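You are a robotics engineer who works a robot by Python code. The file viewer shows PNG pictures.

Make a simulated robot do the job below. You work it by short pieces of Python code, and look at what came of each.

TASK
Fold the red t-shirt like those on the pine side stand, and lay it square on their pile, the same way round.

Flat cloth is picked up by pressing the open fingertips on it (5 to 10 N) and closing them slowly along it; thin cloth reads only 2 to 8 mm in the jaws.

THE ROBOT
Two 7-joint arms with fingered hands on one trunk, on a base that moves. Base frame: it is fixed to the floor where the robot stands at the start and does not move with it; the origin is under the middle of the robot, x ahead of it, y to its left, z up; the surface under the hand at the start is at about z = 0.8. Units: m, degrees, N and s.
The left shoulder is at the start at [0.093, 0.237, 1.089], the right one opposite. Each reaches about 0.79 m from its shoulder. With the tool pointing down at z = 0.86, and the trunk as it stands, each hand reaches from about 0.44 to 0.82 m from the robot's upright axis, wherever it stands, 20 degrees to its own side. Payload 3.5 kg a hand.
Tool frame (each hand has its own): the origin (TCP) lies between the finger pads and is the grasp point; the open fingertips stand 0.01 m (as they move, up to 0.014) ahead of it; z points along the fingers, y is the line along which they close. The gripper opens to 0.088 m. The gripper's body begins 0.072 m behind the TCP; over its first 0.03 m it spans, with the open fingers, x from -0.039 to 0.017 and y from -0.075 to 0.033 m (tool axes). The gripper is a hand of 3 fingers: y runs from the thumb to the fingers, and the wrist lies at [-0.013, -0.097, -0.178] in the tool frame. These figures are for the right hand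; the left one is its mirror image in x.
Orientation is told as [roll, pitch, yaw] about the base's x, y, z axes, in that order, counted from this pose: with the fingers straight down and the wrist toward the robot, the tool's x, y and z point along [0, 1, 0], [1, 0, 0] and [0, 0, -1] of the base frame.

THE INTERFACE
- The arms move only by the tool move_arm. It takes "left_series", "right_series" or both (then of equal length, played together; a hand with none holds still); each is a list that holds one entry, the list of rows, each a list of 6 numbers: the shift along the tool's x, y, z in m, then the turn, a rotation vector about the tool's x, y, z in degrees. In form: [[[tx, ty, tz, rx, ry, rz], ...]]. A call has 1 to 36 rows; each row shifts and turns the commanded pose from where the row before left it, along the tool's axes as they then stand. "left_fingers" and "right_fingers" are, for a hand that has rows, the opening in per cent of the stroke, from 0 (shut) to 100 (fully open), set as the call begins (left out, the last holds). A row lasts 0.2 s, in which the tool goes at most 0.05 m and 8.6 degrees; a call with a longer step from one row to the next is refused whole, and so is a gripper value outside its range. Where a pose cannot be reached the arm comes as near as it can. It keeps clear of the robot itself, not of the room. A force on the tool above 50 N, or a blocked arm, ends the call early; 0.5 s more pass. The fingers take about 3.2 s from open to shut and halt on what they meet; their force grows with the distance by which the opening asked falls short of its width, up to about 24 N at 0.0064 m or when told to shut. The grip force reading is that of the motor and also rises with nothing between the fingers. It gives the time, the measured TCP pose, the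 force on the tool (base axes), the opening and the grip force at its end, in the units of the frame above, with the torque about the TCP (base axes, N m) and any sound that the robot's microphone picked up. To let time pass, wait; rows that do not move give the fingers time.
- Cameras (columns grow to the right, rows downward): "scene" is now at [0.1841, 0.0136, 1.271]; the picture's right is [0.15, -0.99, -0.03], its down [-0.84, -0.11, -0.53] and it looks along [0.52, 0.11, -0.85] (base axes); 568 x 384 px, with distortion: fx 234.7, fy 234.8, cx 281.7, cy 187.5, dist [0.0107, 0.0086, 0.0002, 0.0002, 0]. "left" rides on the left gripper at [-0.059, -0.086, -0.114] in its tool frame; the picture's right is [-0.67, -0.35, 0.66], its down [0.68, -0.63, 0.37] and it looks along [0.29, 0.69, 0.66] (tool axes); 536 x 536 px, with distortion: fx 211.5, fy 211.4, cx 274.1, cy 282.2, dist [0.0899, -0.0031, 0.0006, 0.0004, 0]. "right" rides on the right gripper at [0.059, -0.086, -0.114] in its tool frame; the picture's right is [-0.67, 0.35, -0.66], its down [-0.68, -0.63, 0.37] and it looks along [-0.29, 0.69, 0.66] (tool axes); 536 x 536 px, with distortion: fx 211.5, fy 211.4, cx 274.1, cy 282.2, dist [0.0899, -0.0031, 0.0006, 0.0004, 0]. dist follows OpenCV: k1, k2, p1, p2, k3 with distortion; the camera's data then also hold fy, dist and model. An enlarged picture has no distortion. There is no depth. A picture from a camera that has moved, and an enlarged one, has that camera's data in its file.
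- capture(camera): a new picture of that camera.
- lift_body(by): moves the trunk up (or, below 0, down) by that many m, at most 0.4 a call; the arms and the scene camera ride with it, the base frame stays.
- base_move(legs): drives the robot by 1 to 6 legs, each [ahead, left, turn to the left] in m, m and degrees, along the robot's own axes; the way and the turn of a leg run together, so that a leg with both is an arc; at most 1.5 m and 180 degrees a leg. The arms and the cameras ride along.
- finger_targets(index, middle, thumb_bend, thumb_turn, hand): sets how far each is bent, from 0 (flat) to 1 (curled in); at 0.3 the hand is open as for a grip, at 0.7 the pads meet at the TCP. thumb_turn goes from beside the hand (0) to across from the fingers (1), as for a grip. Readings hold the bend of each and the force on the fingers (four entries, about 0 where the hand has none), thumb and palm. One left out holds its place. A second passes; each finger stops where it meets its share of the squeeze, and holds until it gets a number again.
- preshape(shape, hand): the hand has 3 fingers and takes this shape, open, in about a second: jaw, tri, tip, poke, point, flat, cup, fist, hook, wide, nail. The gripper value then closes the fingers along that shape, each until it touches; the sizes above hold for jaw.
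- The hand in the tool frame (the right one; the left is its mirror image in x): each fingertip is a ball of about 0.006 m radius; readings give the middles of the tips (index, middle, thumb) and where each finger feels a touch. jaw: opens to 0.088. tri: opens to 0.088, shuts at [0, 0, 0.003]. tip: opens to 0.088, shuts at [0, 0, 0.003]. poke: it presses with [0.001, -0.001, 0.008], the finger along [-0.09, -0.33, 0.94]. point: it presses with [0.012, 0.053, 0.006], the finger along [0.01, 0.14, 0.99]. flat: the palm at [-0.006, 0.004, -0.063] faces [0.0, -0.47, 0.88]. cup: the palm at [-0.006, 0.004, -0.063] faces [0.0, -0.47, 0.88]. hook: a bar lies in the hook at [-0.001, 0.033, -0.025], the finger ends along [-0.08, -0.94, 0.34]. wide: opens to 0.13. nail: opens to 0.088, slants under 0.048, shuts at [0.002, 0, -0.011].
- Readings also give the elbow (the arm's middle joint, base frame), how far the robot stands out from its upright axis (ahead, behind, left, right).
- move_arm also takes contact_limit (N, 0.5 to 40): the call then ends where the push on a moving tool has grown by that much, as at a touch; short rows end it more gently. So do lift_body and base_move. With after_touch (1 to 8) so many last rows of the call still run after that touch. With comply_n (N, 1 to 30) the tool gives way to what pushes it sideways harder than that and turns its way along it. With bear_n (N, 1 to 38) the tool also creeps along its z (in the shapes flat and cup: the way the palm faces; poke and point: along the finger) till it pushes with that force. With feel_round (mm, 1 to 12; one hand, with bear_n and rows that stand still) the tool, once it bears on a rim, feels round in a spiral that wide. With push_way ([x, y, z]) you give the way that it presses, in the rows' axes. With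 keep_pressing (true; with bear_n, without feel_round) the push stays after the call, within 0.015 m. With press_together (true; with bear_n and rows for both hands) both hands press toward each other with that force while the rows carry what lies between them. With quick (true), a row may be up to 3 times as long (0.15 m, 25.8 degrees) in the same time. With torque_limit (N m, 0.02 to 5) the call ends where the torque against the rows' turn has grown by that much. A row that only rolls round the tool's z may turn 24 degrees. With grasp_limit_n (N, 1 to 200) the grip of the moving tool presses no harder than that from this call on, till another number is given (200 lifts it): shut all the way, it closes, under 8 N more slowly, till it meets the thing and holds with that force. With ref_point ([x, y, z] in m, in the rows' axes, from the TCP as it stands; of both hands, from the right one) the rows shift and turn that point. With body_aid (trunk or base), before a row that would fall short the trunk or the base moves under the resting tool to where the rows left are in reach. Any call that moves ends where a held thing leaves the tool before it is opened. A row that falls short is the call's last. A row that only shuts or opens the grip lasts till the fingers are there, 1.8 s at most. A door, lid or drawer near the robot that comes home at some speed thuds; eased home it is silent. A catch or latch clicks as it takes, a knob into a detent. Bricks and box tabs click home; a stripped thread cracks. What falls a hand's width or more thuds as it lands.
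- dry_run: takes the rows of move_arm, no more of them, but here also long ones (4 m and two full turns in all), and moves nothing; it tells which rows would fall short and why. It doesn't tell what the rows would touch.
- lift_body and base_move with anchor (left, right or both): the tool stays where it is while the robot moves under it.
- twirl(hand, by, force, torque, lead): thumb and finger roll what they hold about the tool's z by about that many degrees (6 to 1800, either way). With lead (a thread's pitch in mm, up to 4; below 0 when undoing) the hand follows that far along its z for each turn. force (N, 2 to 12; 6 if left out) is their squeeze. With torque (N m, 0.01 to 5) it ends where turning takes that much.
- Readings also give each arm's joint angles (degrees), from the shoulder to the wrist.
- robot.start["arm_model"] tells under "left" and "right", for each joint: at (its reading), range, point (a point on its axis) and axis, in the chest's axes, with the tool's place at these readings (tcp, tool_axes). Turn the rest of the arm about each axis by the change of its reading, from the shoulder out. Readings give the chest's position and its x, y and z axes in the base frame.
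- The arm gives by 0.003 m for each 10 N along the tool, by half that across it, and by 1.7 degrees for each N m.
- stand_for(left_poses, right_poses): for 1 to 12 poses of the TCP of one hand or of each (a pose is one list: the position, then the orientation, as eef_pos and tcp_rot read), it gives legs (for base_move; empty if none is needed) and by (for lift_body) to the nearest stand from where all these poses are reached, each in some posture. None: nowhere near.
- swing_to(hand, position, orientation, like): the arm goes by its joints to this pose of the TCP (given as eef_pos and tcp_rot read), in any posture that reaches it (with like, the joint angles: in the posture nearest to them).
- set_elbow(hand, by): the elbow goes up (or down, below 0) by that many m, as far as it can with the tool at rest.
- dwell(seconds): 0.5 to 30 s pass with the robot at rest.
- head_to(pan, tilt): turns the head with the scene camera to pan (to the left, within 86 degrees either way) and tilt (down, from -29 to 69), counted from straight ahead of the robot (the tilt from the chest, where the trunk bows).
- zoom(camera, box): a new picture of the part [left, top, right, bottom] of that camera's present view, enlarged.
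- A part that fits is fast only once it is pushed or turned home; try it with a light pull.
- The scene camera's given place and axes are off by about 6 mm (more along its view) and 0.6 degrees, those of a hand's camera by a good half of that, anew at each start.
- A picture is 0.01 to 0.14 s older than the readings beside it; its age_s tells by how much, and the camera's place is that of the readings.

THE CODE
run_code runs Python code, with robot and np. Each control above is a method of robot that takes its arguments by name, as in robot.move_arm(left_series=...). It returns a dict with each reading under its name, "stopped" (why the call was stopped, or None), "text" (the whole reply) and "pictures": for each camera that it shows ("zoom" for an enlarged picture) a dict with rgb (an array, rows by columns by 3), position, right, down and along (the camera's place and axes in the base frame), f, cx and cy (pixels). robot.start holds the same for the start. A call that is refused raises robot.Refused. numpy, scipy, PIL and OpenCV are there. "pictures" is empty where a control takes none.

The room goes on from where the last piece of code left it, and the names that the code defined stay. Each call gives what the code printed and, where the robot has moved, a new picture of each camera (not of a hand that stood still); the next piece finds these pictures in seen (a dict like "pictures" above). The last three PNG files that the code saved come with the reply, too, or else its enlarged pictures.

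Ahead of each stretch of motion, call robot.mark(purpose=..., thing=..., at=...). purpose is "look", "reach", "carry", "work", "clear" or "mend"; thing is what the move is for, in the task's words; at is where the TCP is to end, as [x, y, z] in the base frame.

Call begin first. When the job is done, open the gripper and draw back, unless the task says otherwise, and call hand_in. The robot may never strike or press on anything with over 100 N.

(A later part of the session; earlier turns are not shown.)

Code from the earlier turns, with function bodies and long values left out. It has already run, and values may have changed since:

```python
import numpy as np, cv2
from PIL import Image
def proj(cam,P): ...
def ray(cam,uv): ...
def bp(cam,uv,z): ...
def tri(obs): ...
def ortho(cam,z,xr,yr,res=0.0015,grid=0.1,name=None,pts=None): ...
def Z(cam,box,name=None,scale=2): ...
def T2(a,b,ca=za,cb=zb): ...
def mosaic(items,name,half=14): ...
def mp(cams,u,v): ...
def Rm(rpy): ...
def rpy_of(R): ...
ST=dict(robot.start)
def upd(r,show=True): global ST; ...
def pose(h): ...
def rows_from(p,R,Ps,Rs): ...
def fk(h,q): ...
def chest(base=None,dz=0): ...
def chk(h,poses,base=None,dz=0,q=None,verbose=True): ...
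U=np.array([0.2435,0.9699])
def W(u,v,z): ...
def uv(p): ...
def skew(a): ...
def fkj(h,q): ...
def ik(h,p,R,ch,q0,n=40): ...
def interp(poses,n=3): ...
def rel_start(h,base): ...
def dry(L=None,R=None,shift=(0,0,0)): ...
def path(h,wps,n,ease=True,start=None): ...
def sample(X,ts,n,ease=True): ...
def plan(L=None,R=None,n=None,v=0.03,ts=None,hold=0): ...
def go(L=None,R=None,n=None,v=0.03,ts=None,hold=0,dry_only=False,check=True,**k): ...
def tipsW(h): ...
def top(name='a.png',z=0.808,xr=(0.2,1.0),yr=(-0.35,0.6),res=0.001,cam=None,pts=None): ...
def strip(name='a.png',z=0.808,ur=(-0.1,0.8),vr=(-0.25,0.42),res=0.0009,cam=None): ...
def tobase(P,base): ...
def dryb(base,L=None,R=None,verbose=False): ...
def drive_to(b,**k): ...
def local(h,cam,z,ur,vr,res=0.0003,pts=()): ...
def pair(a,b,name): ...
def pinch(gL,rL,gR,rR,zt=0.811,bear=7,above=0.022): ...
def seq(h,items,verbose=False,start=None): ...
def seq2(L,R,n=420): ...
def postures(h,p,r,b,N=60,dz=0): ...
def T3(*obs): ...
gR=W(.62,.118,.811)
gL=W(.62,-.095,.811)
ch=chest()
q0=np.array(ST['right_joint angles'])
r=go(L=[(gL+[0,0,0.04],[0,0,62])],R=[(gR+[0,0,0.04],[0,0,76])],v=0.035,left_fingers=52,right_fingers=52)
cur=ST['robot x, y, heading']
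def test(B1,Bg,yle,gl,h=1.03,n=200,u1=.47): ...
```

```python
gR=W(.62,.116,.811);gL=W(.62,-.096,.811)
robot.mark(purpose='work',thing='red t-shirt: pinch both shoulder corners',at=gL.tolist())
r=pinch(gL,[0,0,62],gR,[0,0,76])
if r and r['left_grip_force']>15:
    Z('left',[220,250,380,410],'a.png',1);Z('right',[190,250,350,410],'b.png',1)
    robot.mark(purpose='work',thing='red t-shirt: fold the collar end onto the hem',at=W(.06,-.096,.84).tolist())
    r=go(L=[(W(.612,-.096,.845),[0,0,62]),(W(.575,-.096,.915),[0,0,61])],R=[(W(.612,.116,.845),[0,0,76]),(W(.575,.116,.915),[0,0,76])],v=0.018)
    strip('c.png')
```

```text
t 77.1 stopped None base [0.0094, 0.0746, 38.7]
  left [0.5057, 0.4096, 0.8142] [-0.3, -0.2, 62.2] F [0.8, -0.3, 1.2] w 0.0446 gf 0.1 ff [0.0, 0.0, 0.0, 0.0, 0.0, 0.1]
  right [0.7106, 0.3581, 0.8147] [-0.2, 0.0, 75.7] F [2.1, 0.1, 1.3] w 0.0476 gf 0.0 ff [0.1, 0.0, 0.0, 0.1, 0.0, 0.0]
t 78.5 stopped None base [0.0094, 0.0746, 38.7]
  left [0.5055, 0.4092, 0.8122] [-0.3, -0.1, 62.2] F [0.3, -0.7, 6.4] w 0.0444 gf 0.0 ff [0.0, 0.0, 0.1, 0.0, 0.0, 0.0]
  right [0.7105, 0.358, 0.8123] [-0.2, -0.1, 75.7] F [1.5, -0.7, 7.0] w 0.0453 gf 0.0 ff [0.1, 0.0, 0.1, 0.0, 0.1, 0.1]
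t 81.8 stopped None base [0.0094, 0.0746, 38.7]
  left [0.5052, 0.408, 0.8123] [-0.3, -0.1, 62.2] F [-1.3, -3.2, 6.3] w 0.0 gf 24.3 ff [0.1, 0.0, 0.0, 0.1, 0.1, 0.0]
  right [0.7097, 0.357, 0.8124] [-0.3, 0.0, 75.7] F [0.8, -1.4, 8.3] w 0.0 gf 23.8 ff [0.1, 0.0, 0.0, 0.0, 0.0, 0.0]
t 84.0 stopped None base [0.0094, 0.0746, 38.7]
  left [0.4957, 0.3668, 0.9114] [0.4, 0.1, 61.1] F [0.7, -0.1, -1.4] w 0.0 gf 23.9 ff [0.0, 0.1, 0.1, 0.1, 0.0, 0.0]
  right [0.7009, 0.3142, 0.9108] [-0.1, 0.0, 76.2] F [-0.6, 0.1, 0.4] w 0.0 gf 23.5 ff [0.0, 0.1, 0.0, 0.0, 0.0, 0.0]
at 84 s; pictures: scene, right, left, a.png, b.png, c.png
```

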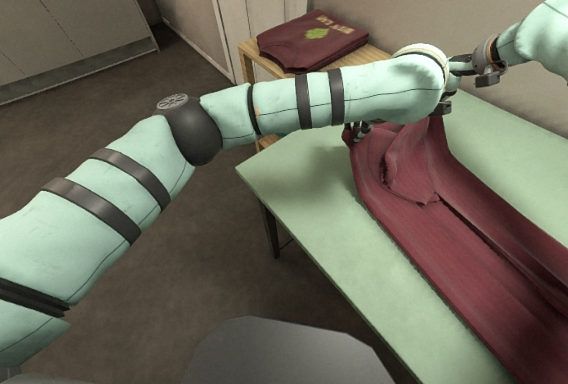

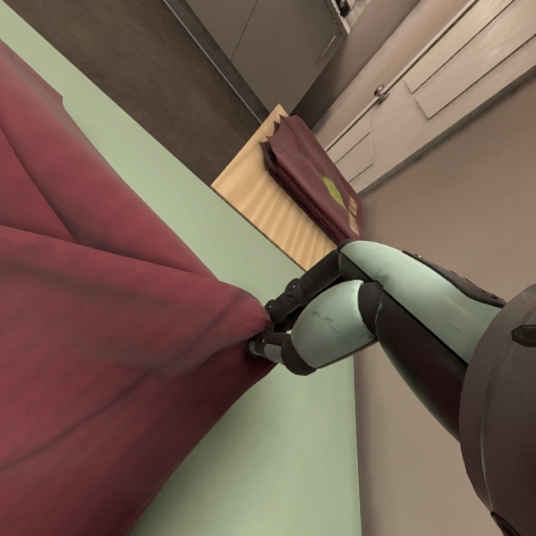

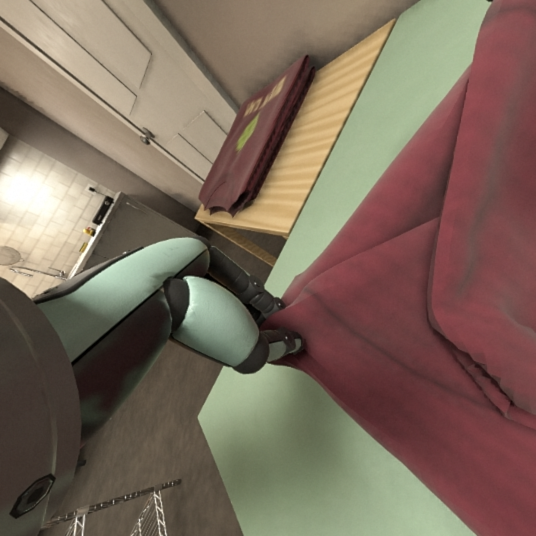

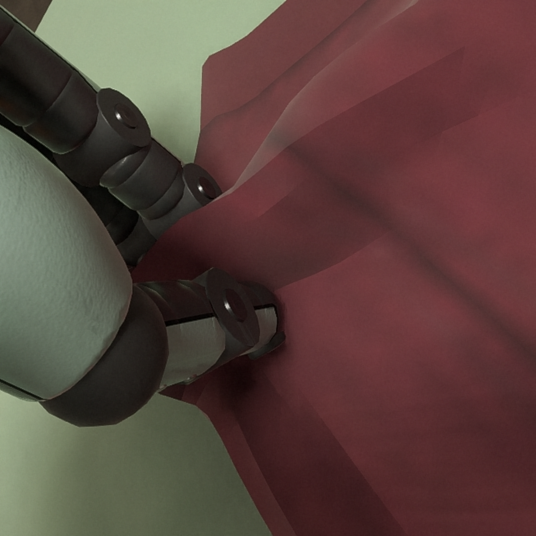

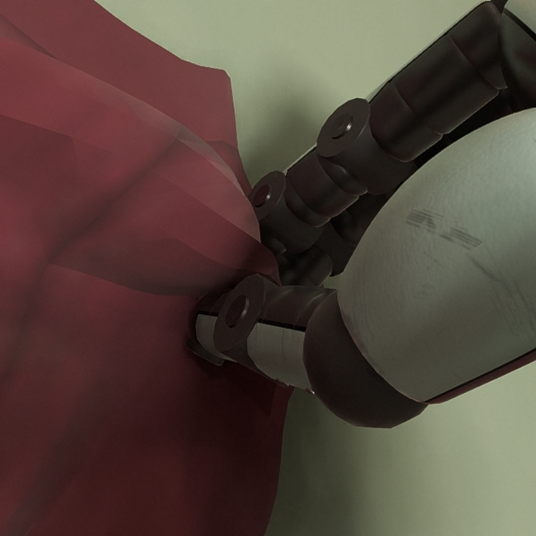

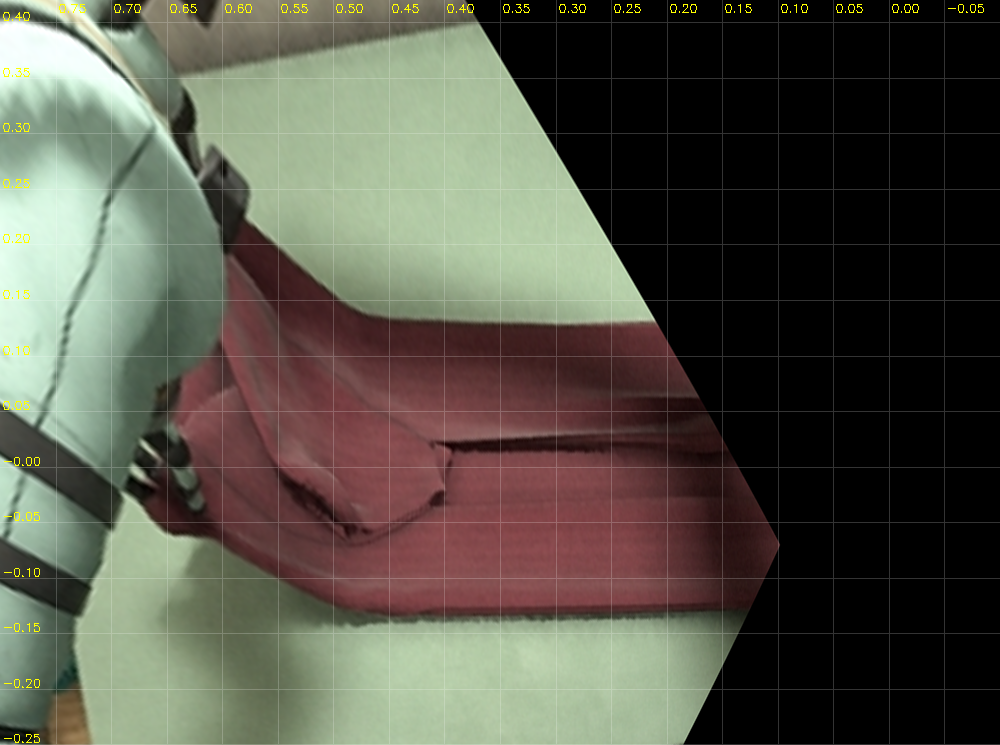

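```python
r=go(L=[(W(.52,-.096,.975),[0,0,59]),(W(.465,-.096,1.02),[0,0,57])],R=[(W(.52,.116,.975),[0,0,76]),(W(.465,.116,1.02),[0,0,76])],v=0.025)
if r:
    c=ST['robot x, y, heading'];B1=[c[0]-0.295*U[0],c[1]-0.295*U[1],c[2]]
    r=drive_to(B1);print(uv(ST['left_eef_pos']),uv(ST['right_eef_pos']),ST['right_elbow'],ST['stands out'])
    strip('c.png')
```

```text
t 86.5 stopped None base [0.0094, 0.0746, 38.7]
  left [0.4676, 0.2582, 1.02] [-0.1, -0.2, 57.2] F [0.3, 0.0, -0.5] w 0.0 gf 23.9 ff [0.0, 0.1, 0.0, 0.1, 0.1, 0.1]
  right [0.6739, 0.2068, 1.0198] [0.0, -0.1, 75.7] F [-1.8, -0.1, 1.1] w 0.0 gf 24.0 ff [0.0, 0.1, 0.1, 0.1, 0.1, 0.0]
leg [-0.235 -0.178  0.   ]
t 89.1 stopped None base [-0.0619, -0.2107, 39.6]
  left [0.3932, -0.0231, 1.0202] [-0.1, -0.2, 57.6] F [0.3, -0.1, 0.2] w 0.0 gf 24.2 ff [0.0, 0.1, 0.0, 0.0, 0.0, 0.0]
  right [0.5994, -0.0731, 1.0199] [0.1, 0.0, 76.2] F [-0.4, 0.6, -0.1] w 0.0 gf 24.4 ff [0.0, 0.1, 0.1, 0.0, 0.0, 0.0]
[ 0.174 -0.1  ] [0.175 0.112] [0.448, -0.418, 1.142] [0.64, 0.24, 0.3, 0.55]
at 89 s; pictures: scene, right, left, c.png
```

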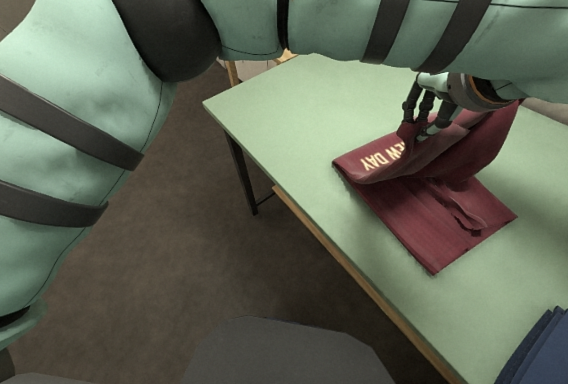

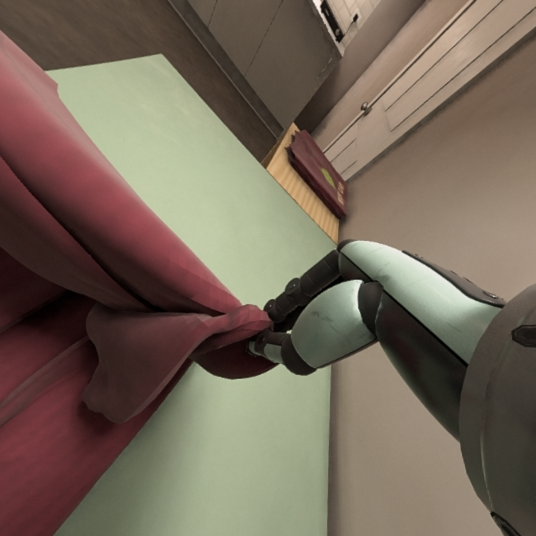

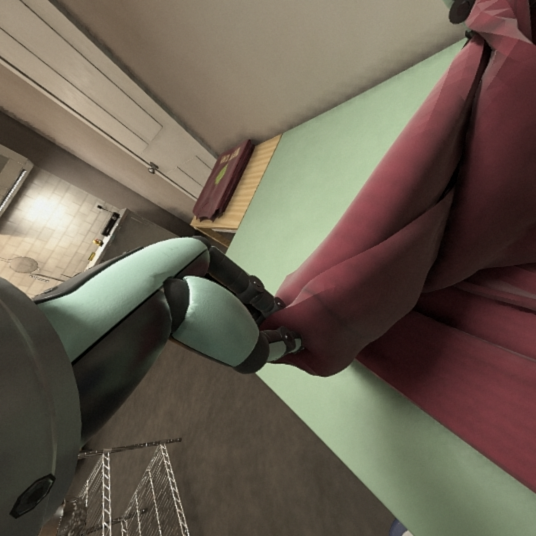

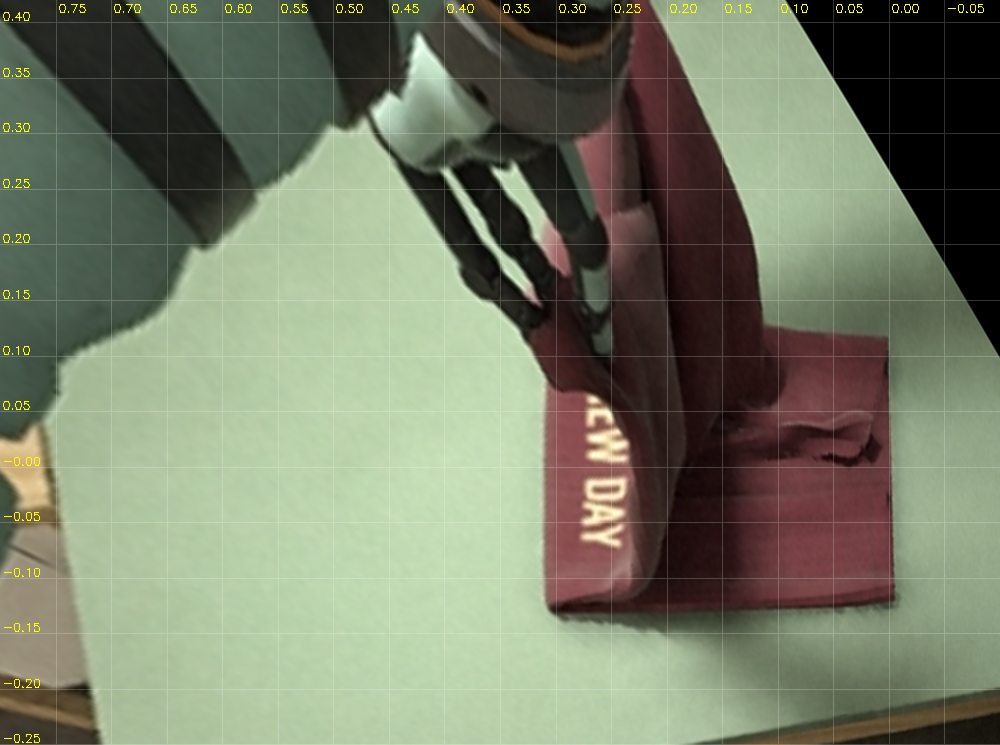

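```python
Z('scene',[320,80,540,290],'a.png');Z('right',[0,220,290,510],'b.png');Z('left',[276,0,536,400],'c.png');
```

```text
at 90 s; pictures: a.png, b.png, c.png
```

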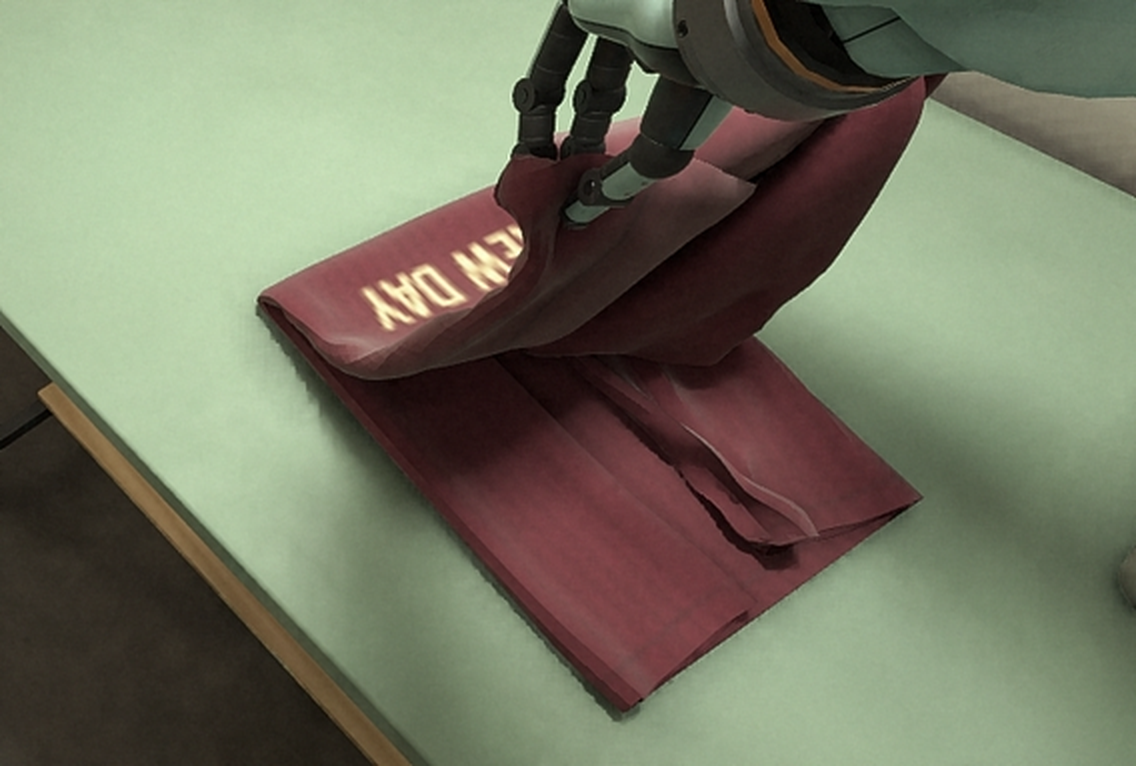

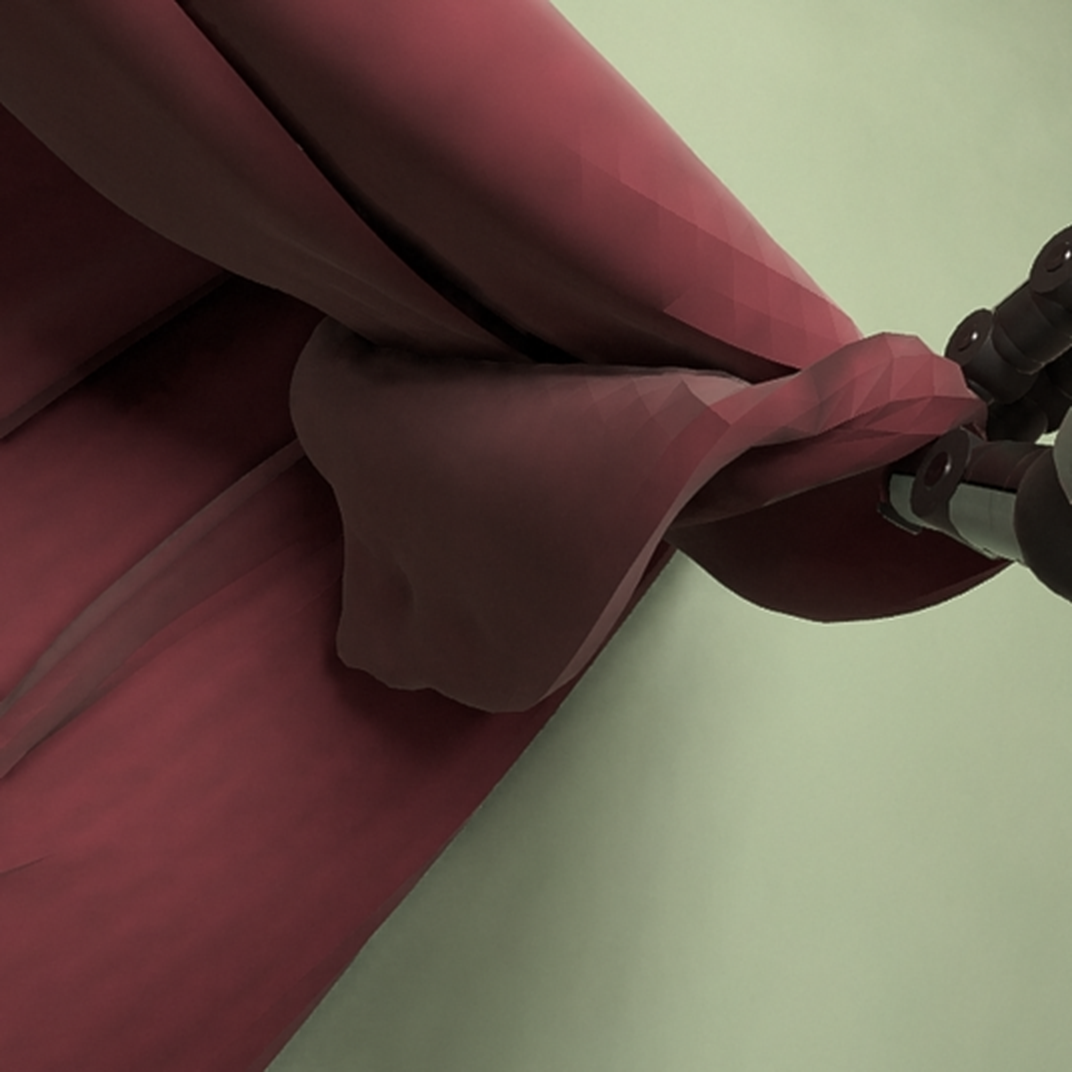

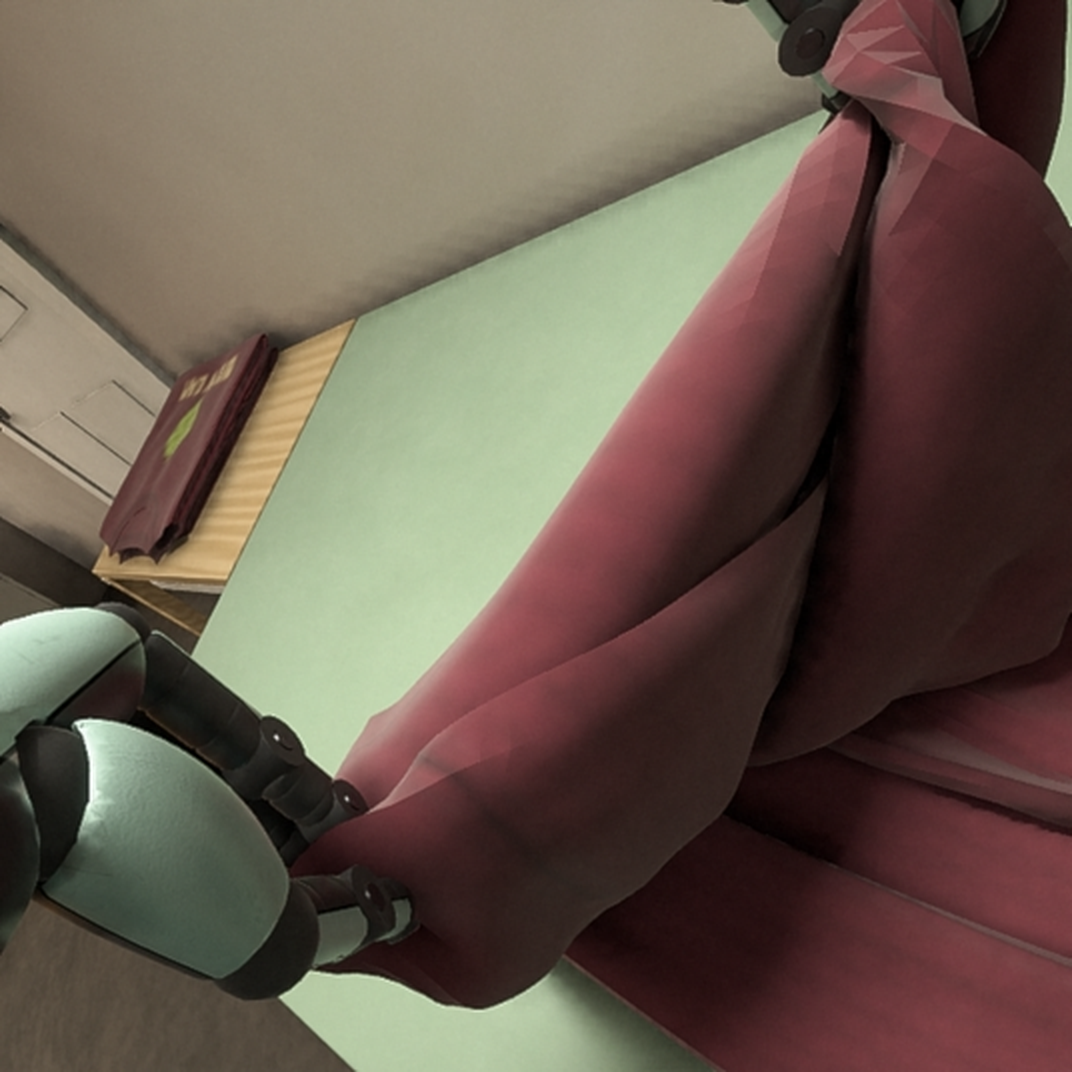

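```python
za=Z('scene',[320,80,540,290]);zb=Z('right',[0,220,290,510]);zc=Z('left',[276,0,536,400])
for a,b in [((715,365),(345,660)),((757,335),(520,710)),((757,335),(410,690)),((825,275),(660,530))]:
    p,e=T3((za,a),(zb,b));print(uv(p),p[2],e)
p,e=T3((za,(715,365)),(zc,(1055,655)));print(uv(p),p[2],e)
for n,a in dict(hemN=(630,708),hemF=(922,497),foldN=(258,300)).items(): print(n,uv(bp(za,(a[0]/2,a[1]/2),0.812)))
Image.fromarray(np.zeros((4,4,3),np.uint8)).save('a.png')
```

```text
[0.117 0.079] 0.817 [[0.8, 0.7], [1.7, -2.1]]
[0.126 0.13 ] 0.808 [[-1.8, -1.6], [-3.1, 4.6]]
[0.117 0.096] 0.839 [[0.6, 0.4], [1.1, -1.5]]
[0.141 0.107] 0.897 [[-11.7, -19.8], [-39.7, 39.6]]
[0.117 0.089] 0.807 [[2.1, 1.8], [-5.9, -0.9]]
hemN [-0.005 -0.118]
hemF [0.001 0.112]
foldN [ 0.3   -0.133]
at 90 s; pictures: none, as the robot has not moved
```

```python
robot.mark(purpose='mend',thing='red t-shirt: guide the hanging sleeve inward',at=W(.185,.035,1.0).tolist())
r=go(L=[(W(.19,-.115,1.025),[0,0,53]),(W(.19,-.168,0.985),[0,0,47])],R=[(W(.19,.095,1.045),[0,0,76]),(W(.19,.033,1.042),[0,0,76])],v=0.018)
if r:
    za=Z('scene',[320,80,540,290],'a.png');zb=Z('right',[0,220,290,510],'b.png')
```

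```text
t 92.2 stopped None base [-0.0619, -0.2106, 39.6]
  left [0.3312, 0.0091, 0.9851] [0.2, 0.2, 47.2] F [-0.1, 0.0, 0.8] w 0.0 gf 23.9 ff [0.0, 0.1, 0.0, 0.0, 0.1, 0.1]
  right [0.5264, -0.0401, 1.0413] [0.1, 0.0, 76.2] F [0.3, -0.5, -0.6] w 0.0 gf 23.8 ff [0.1, 0.0, 0.0, 0.0, 0.1, 0.0]
at 93 s; pictures: scene, right, left, a.png, b.png
```

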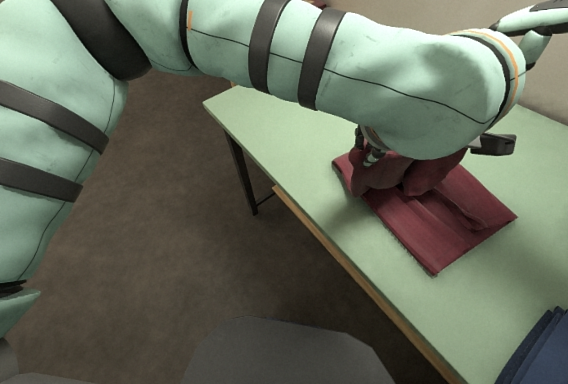

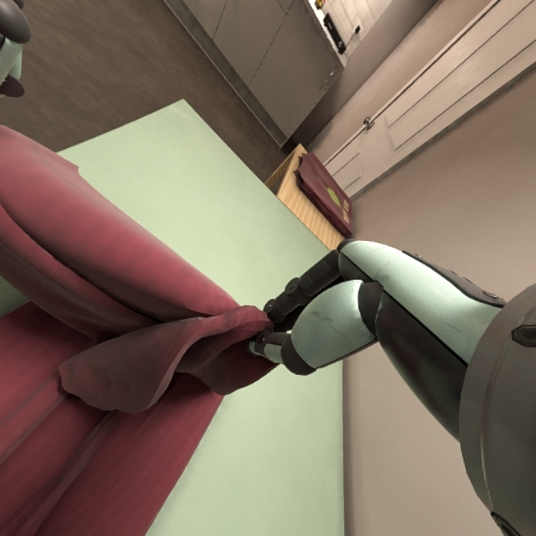

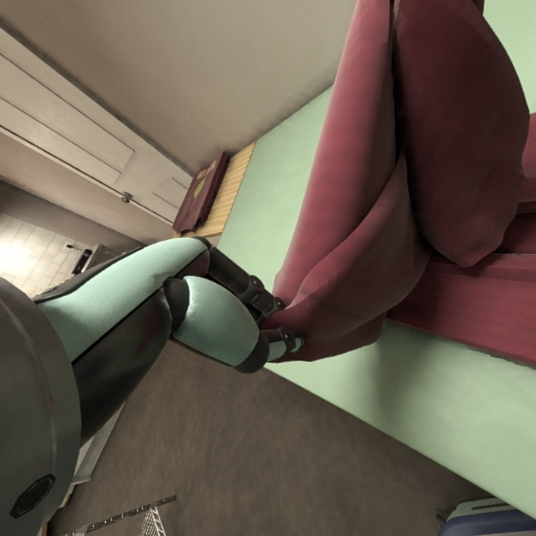

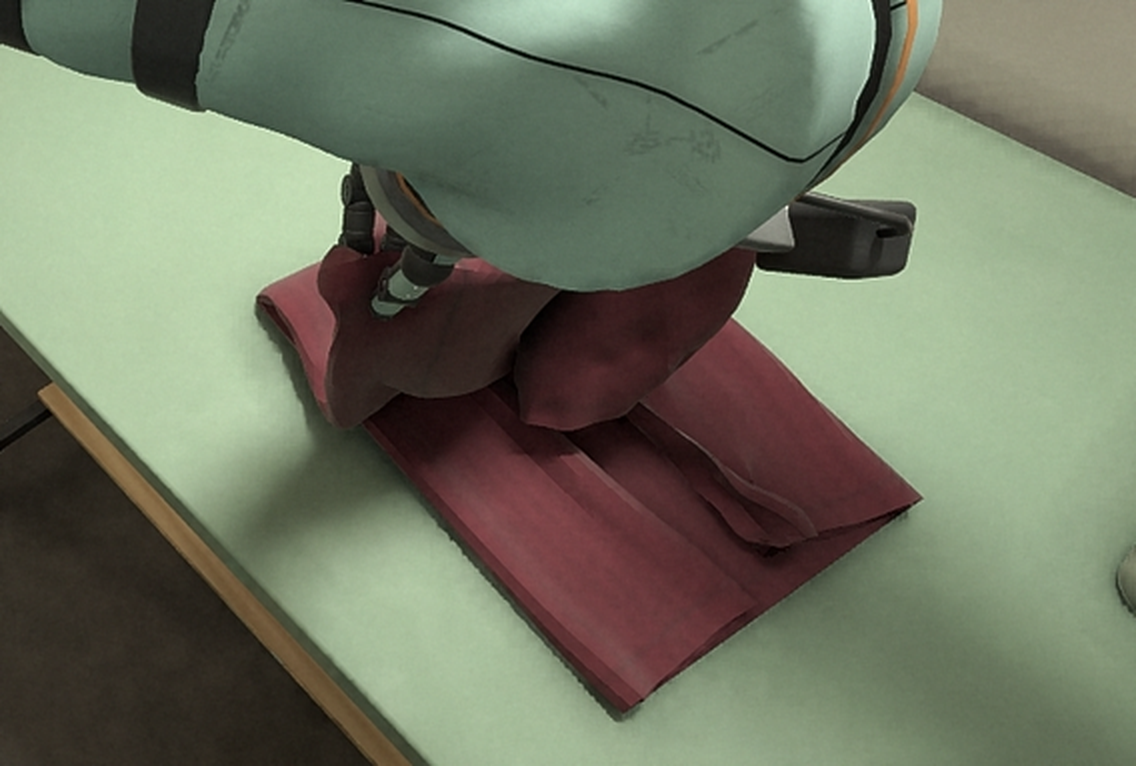

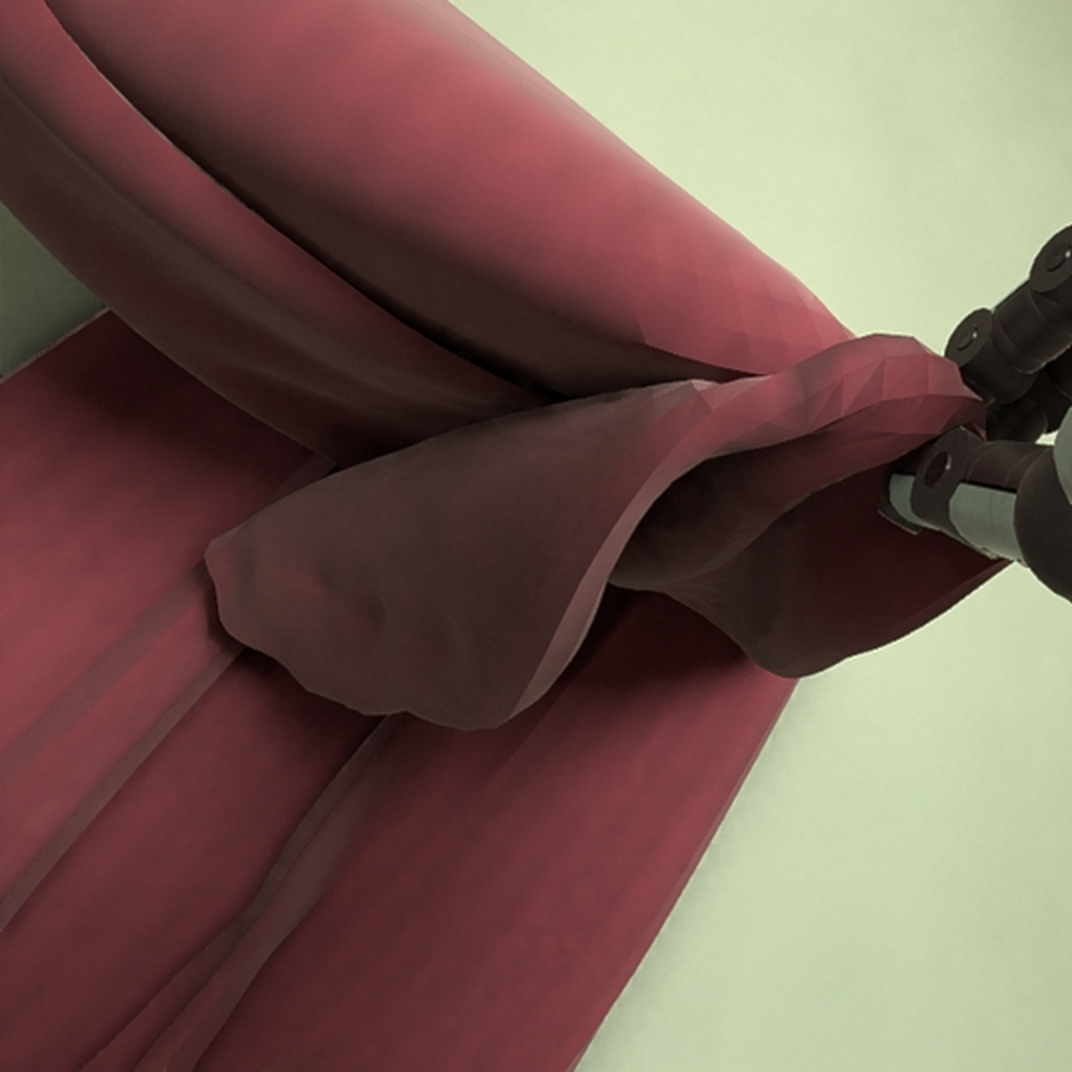

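```python
robot.mark(purpose='work',thing='red t-shirt: lay the collar half on the hem half',at=W(.04,-.094,.845).tolist())
r=go(L=[(W(.18,-.163,0.988),[0,0,47]),(W(.14,-.122,0.965),[0,-3,46]),(W(.085,-.095,0.905),[0,-6,45])],R=[(W(.18,.043,1.008),[0,0,76]),(W(.14,.088,0.965),[0,-4,76]),(W(.085,.117,0.905),[0,-10,76])],v=0.015)
if r:
    za=Z('scene',[320,80,540,290],'a.png');strip('b.png',z=0.82,ur=(-0.12,0.45),vr=(-0.22,0.25),res=0.0006);print(ST['right_elbow'])
```

```text
t 96.3 stopped None base [-0.0619, -0.2106, 39.6]
  left [0.3765, -0.1104, 0.9047] [-0.4, -6.1, 45.0] F [-0.7, 0.8, 0.9] w 0.0 gf 23.8 ff [0.0, 0.0, 0.1, 0.1, 0.1, 0.1]
  right [0.5813, -0.1621, 0.9059] [-0.3, -9.9, 75.8] F [-0.1, 0.3, 0.5] w 0.0 gf 24.0 ff [0.0, 0.1, 0.1, 0.0, 0.0, 0.0]
[0.398, -0.516, 1.138]
at 97 s; pictures: scene, right, left, a.png, b.png
```

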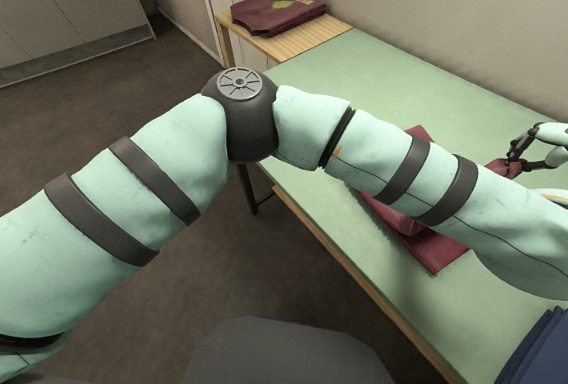

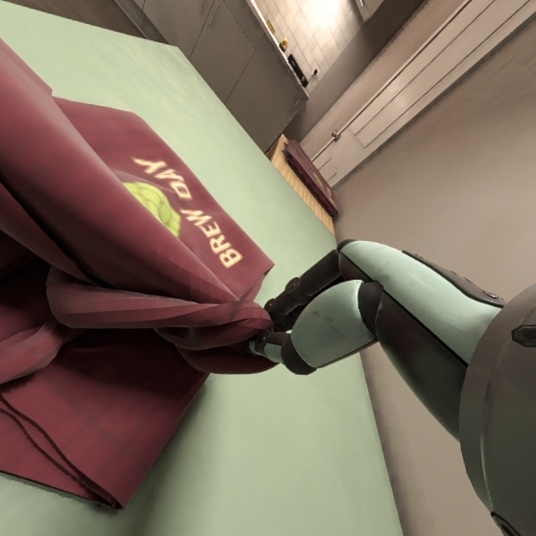

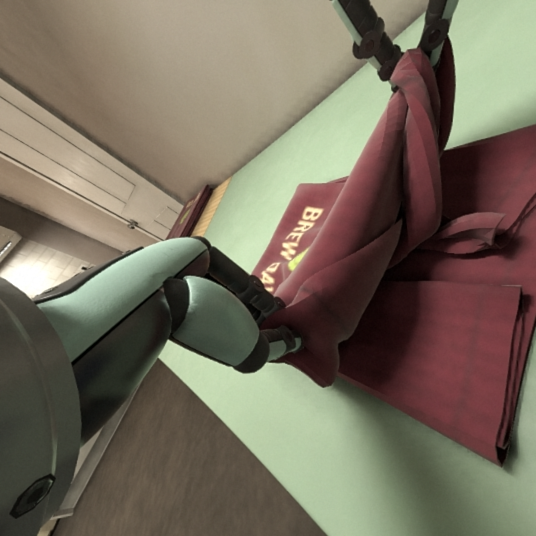

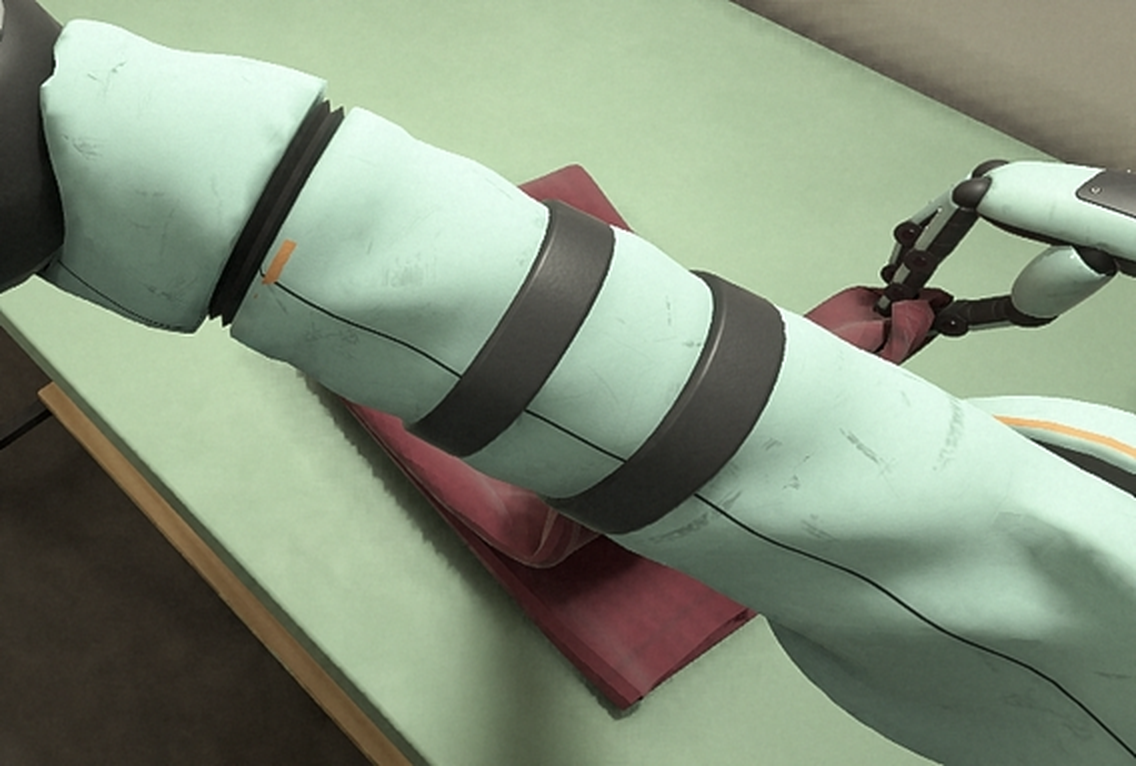

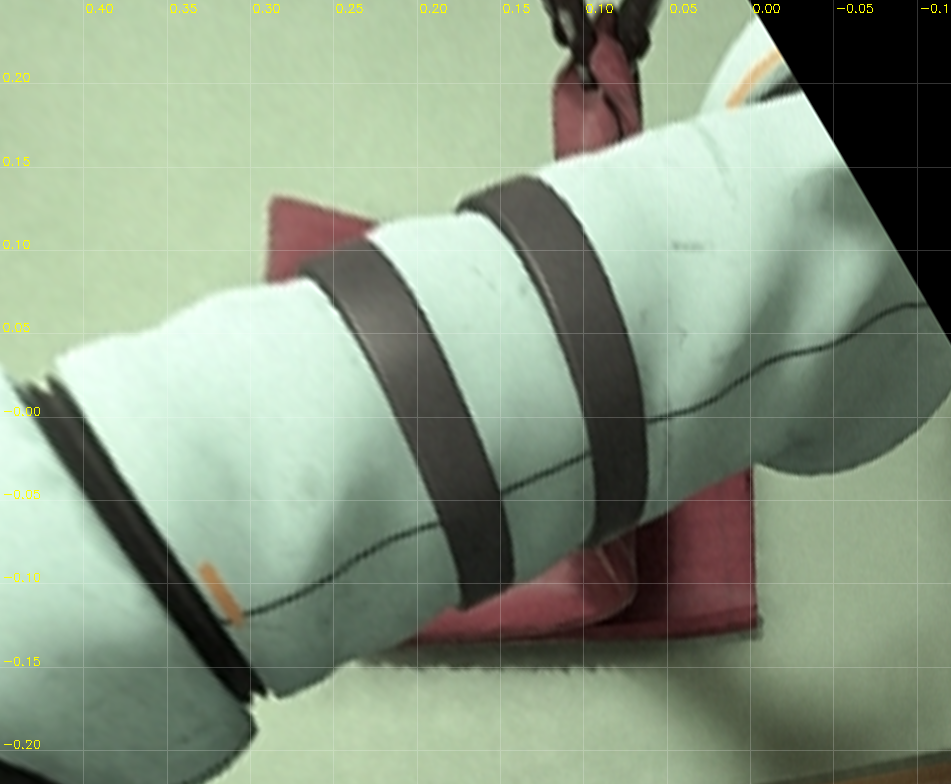

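```python
for y in (76,68):
    q,ep,er,pts=ik('right',W(.02,.118,.84),Rm([0,-12,y]),chest(),ST['right_joint angles']);print(y,pts[3].round(3),ep)
print('wall y at x .39:',-0.6-0.07*0.39)
for u,y in ((.015,45),(.015,38),(.025,38)):
    go(L=[(W(.045,-.096,.868),[0,-4,(45+y)/2]),(W(u,-.097,.842),[0,-2,y])],R=[(W(.045,.118,.868),[0,-12,74]),(W(u,.118,.842),[0,-14,72])],v=0.015,dry_only=True)
```

```text
76 [ 0.381 -0.54   1.138] 0.06180502225586085
68 [ 0.378 -0.541  1.148] 0.10085809303142575
wall y at x .39: -0.6273
DRY 8 rows: left hand would fall short: row 4, 5, 6, 7, 8 (row 4: the arm would meet the robot's body; short by 0.014 m and 1.0 degrees; no clear posture reaches the last pose from here; it does with the base -0.071 m ahead and -0.071 to the left; it does with the tool turned by [-11.0, -11.0, -1.0] degrees about the base axes; with body_aid the robot looks for a place from which the rows are in reach)
left fingertips at the last pose, as now bent (base frame): [[0.359, -0.183, 0.84], [0.348, -0.173, 0.84], [0.347, -0.189, 0.839]]
right fingertips at the last pose, as now bent (base frame): [[0.561, -0.23, 0.839], [0.575, -0.233, 0.838], [0.561, -0.244, 0.835]]
DRY 8 rows: left hand would fall short: row 5, 6, 7, 8 (row 5: the arm would meet the robot's body; short by 0.013 m and 1.0 degrees; no clear posture reaches the last pose from here; it does with the base -0.071 m ahead and -0.071 to the left; it does with the tool turned by [-12.0, -9.0, -1.0] degrees about the base axes; with body_aid the robot looks for a place from which the rows are in reach)
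left fingertips at the last pose, as now bent (base frame): [[0.358, -0.183, 0.84], [0.348, -0.172, 0.84], [0.345, -0.188, 0.839]]
right fingertips at the last pose, as now bent (base frame): [[0.561, -0.23, 0.839], [0.575, -0.233, 0.838], [0.561, -0.244, 0.835]]
DRY 7 rows: left hand would fall short: row 4, 5, 6 (row 4: the arm would meet the robot's body; short by 0.008 m and 1.0 degrees; no clear posture reaches the last pose from here; it does with the base -0.1 m ahead and 0.0 to the left; it does with the tool turned by [-12.0, -9.0, -1.0] degrees about the base axes; with body_aid the robot looks for a place from which the rows are in reach)
left fingertips at the last pose, as now bent (base frame): [[0.36, -0.173, 0.84], [0.351, -0.163, 0.84], [0.348, -0.178, 0.839]]
right fingertips at the last pose, as now bent (base frame): [[0.563, -0.22, 0.839], [0.577, -0.223, 0.838], [0.563, -0.234, 0.835]]
at 100 s; pictures: scene
```

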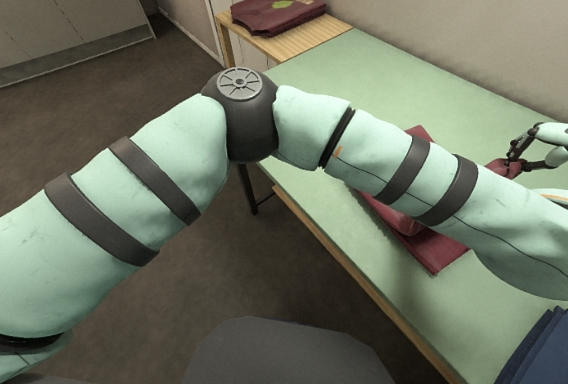

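```python
r=go(L=[(W(.055,-.096,.872),[0,0,37]),(W(.035,-.097,.843),[0,3,30])],R=[(W(.055,.118,.872),[0,-12,75]),(W(.035,.118,.843),[0,-14,74])],v=0.012)
if r:
    print(ST['right_elbow'])
    robot.mark(purpose='clear',thing='red t-shirt: let go of the shoulders',at=W(.03,-.097,.85).tolist())
    r=go(L=[(W(.032,-.097,.848),[0,3,30])],R=[(W(.032,.118,.848),[0,-10,74])],n=7,left_fingers=55,right_fingers=55)
```

```text
t 104.4 stopped None base [-0.0619, -0.2106, 39.6]
  left [0.3627, -0.1577, 0.843] [0.2, 2.8, 29.9] F [1.2, 0.6, 1.4] w 0.0 gf 23.9 ff [0.0, 0.0, 0.0, 0.0, 0.0, 0.1]
  right [0.5707, -0.2099, 0.8426] [0.2, -14.2, 74.0] F [-1.0, 1.1, 0.4] w 0.0 gf 24.0 ff [0.0, 0.0, 0.0, 0.0, 0.0, 0.0]
[0.38, -0.538, 1.134]
t 106.2 stopped None base [-0.0619, -0.2106, 39.6]
  left [0.3607, -0.1612, 0.8486] [0.1, 2.9, 29.9] F [0.6, 1.6, -0.2] w 0.0485 gf 0.0 ff [0.0, 0.0, 0.1, 0.0, 0.1, 0.0]
  right [0.5697, -0.2139, 0.8477] [0.1, -9.8, 74.0] F [0.1, -0.7, 0.6] w 0.049 gf 0.1 ff [0.0, 0.0, 0.0, 0.1, 0.1, 0.0]
at 106 s; pictures: scene, right, left
```

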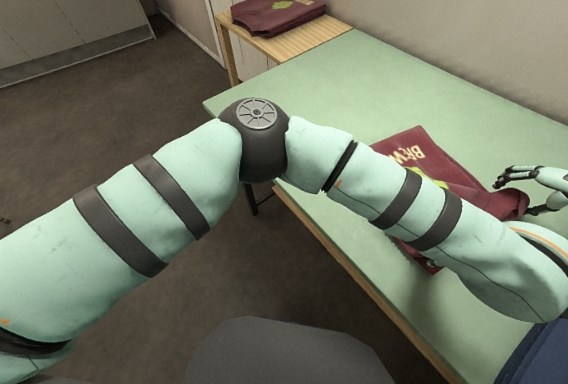

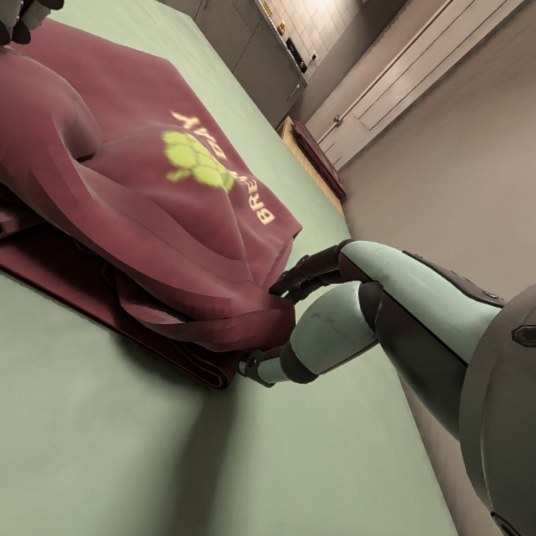

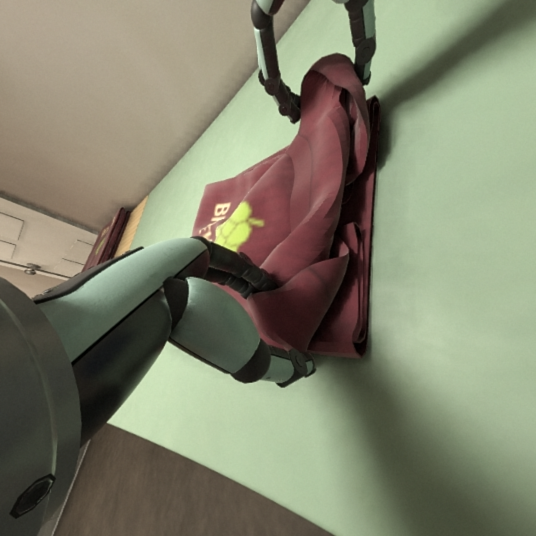

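```python
robot.mark(purpose='reach',thing='red t-shirt, both ends of the cross fold',at=W(.29,-.09,.812).tolist())
r=go(L=[(W(.04,-.097,.895),[0,3,30]),(W(.13,-.095,.92),[0,0,45]),(W(.27,-.09,.895),[0,0,62])],R=[(W(.04,.118,.895),[0,-8,74]),(W(.13,.116,.92),[0,-3,75]),(W(.27,.11,.895),[0,0,76])],v=0.03,left_fingers=65,right_fingers=65)
if r:
    za=Z('scene',[320,80,540,290],'a.png');strip('b.png',z=0.82,ur=(-0.12,0.45),vr=(-0.22,0.25),res=0.0006)
    cl=robot.capture(camera='left')['pictures']['left'];cr=robot.capture(camera='right')['pictures']['right']
    pair(local('left',cl,0.82,(0.16,0.36),(-0.17,0.08),res=.00035,pts=tipsW('left')),local('right',cr,0.82,(0.16,0.36),(-0.06,0.19),res=.00035,pts=tipsW('right')),'c.png')
```

```text
t 109.0 stopped None base [-0.0619, -0.2106, 39.6]
  left [0.426, 0.0682, 0.894] [0.1, 0.0, 62.1] F [0.3, 0.2, 0.7] w 0.0564 gf 0.0 ff [0.0, 0.0, 0.0, 0.0, 0.0, 0.0]
  right [0.6209, 0.0193, 0.8952] [-0.2, 0.1, 76.2] F [0.1, 0.0, -0.3] w 0.0568 gf 0.0 ff [0.0, 0.1, 0.0, 0.0, 0.1, 0.0]
at 109 s; pictures: scene, right, left, a.png, b.png, c.png
```

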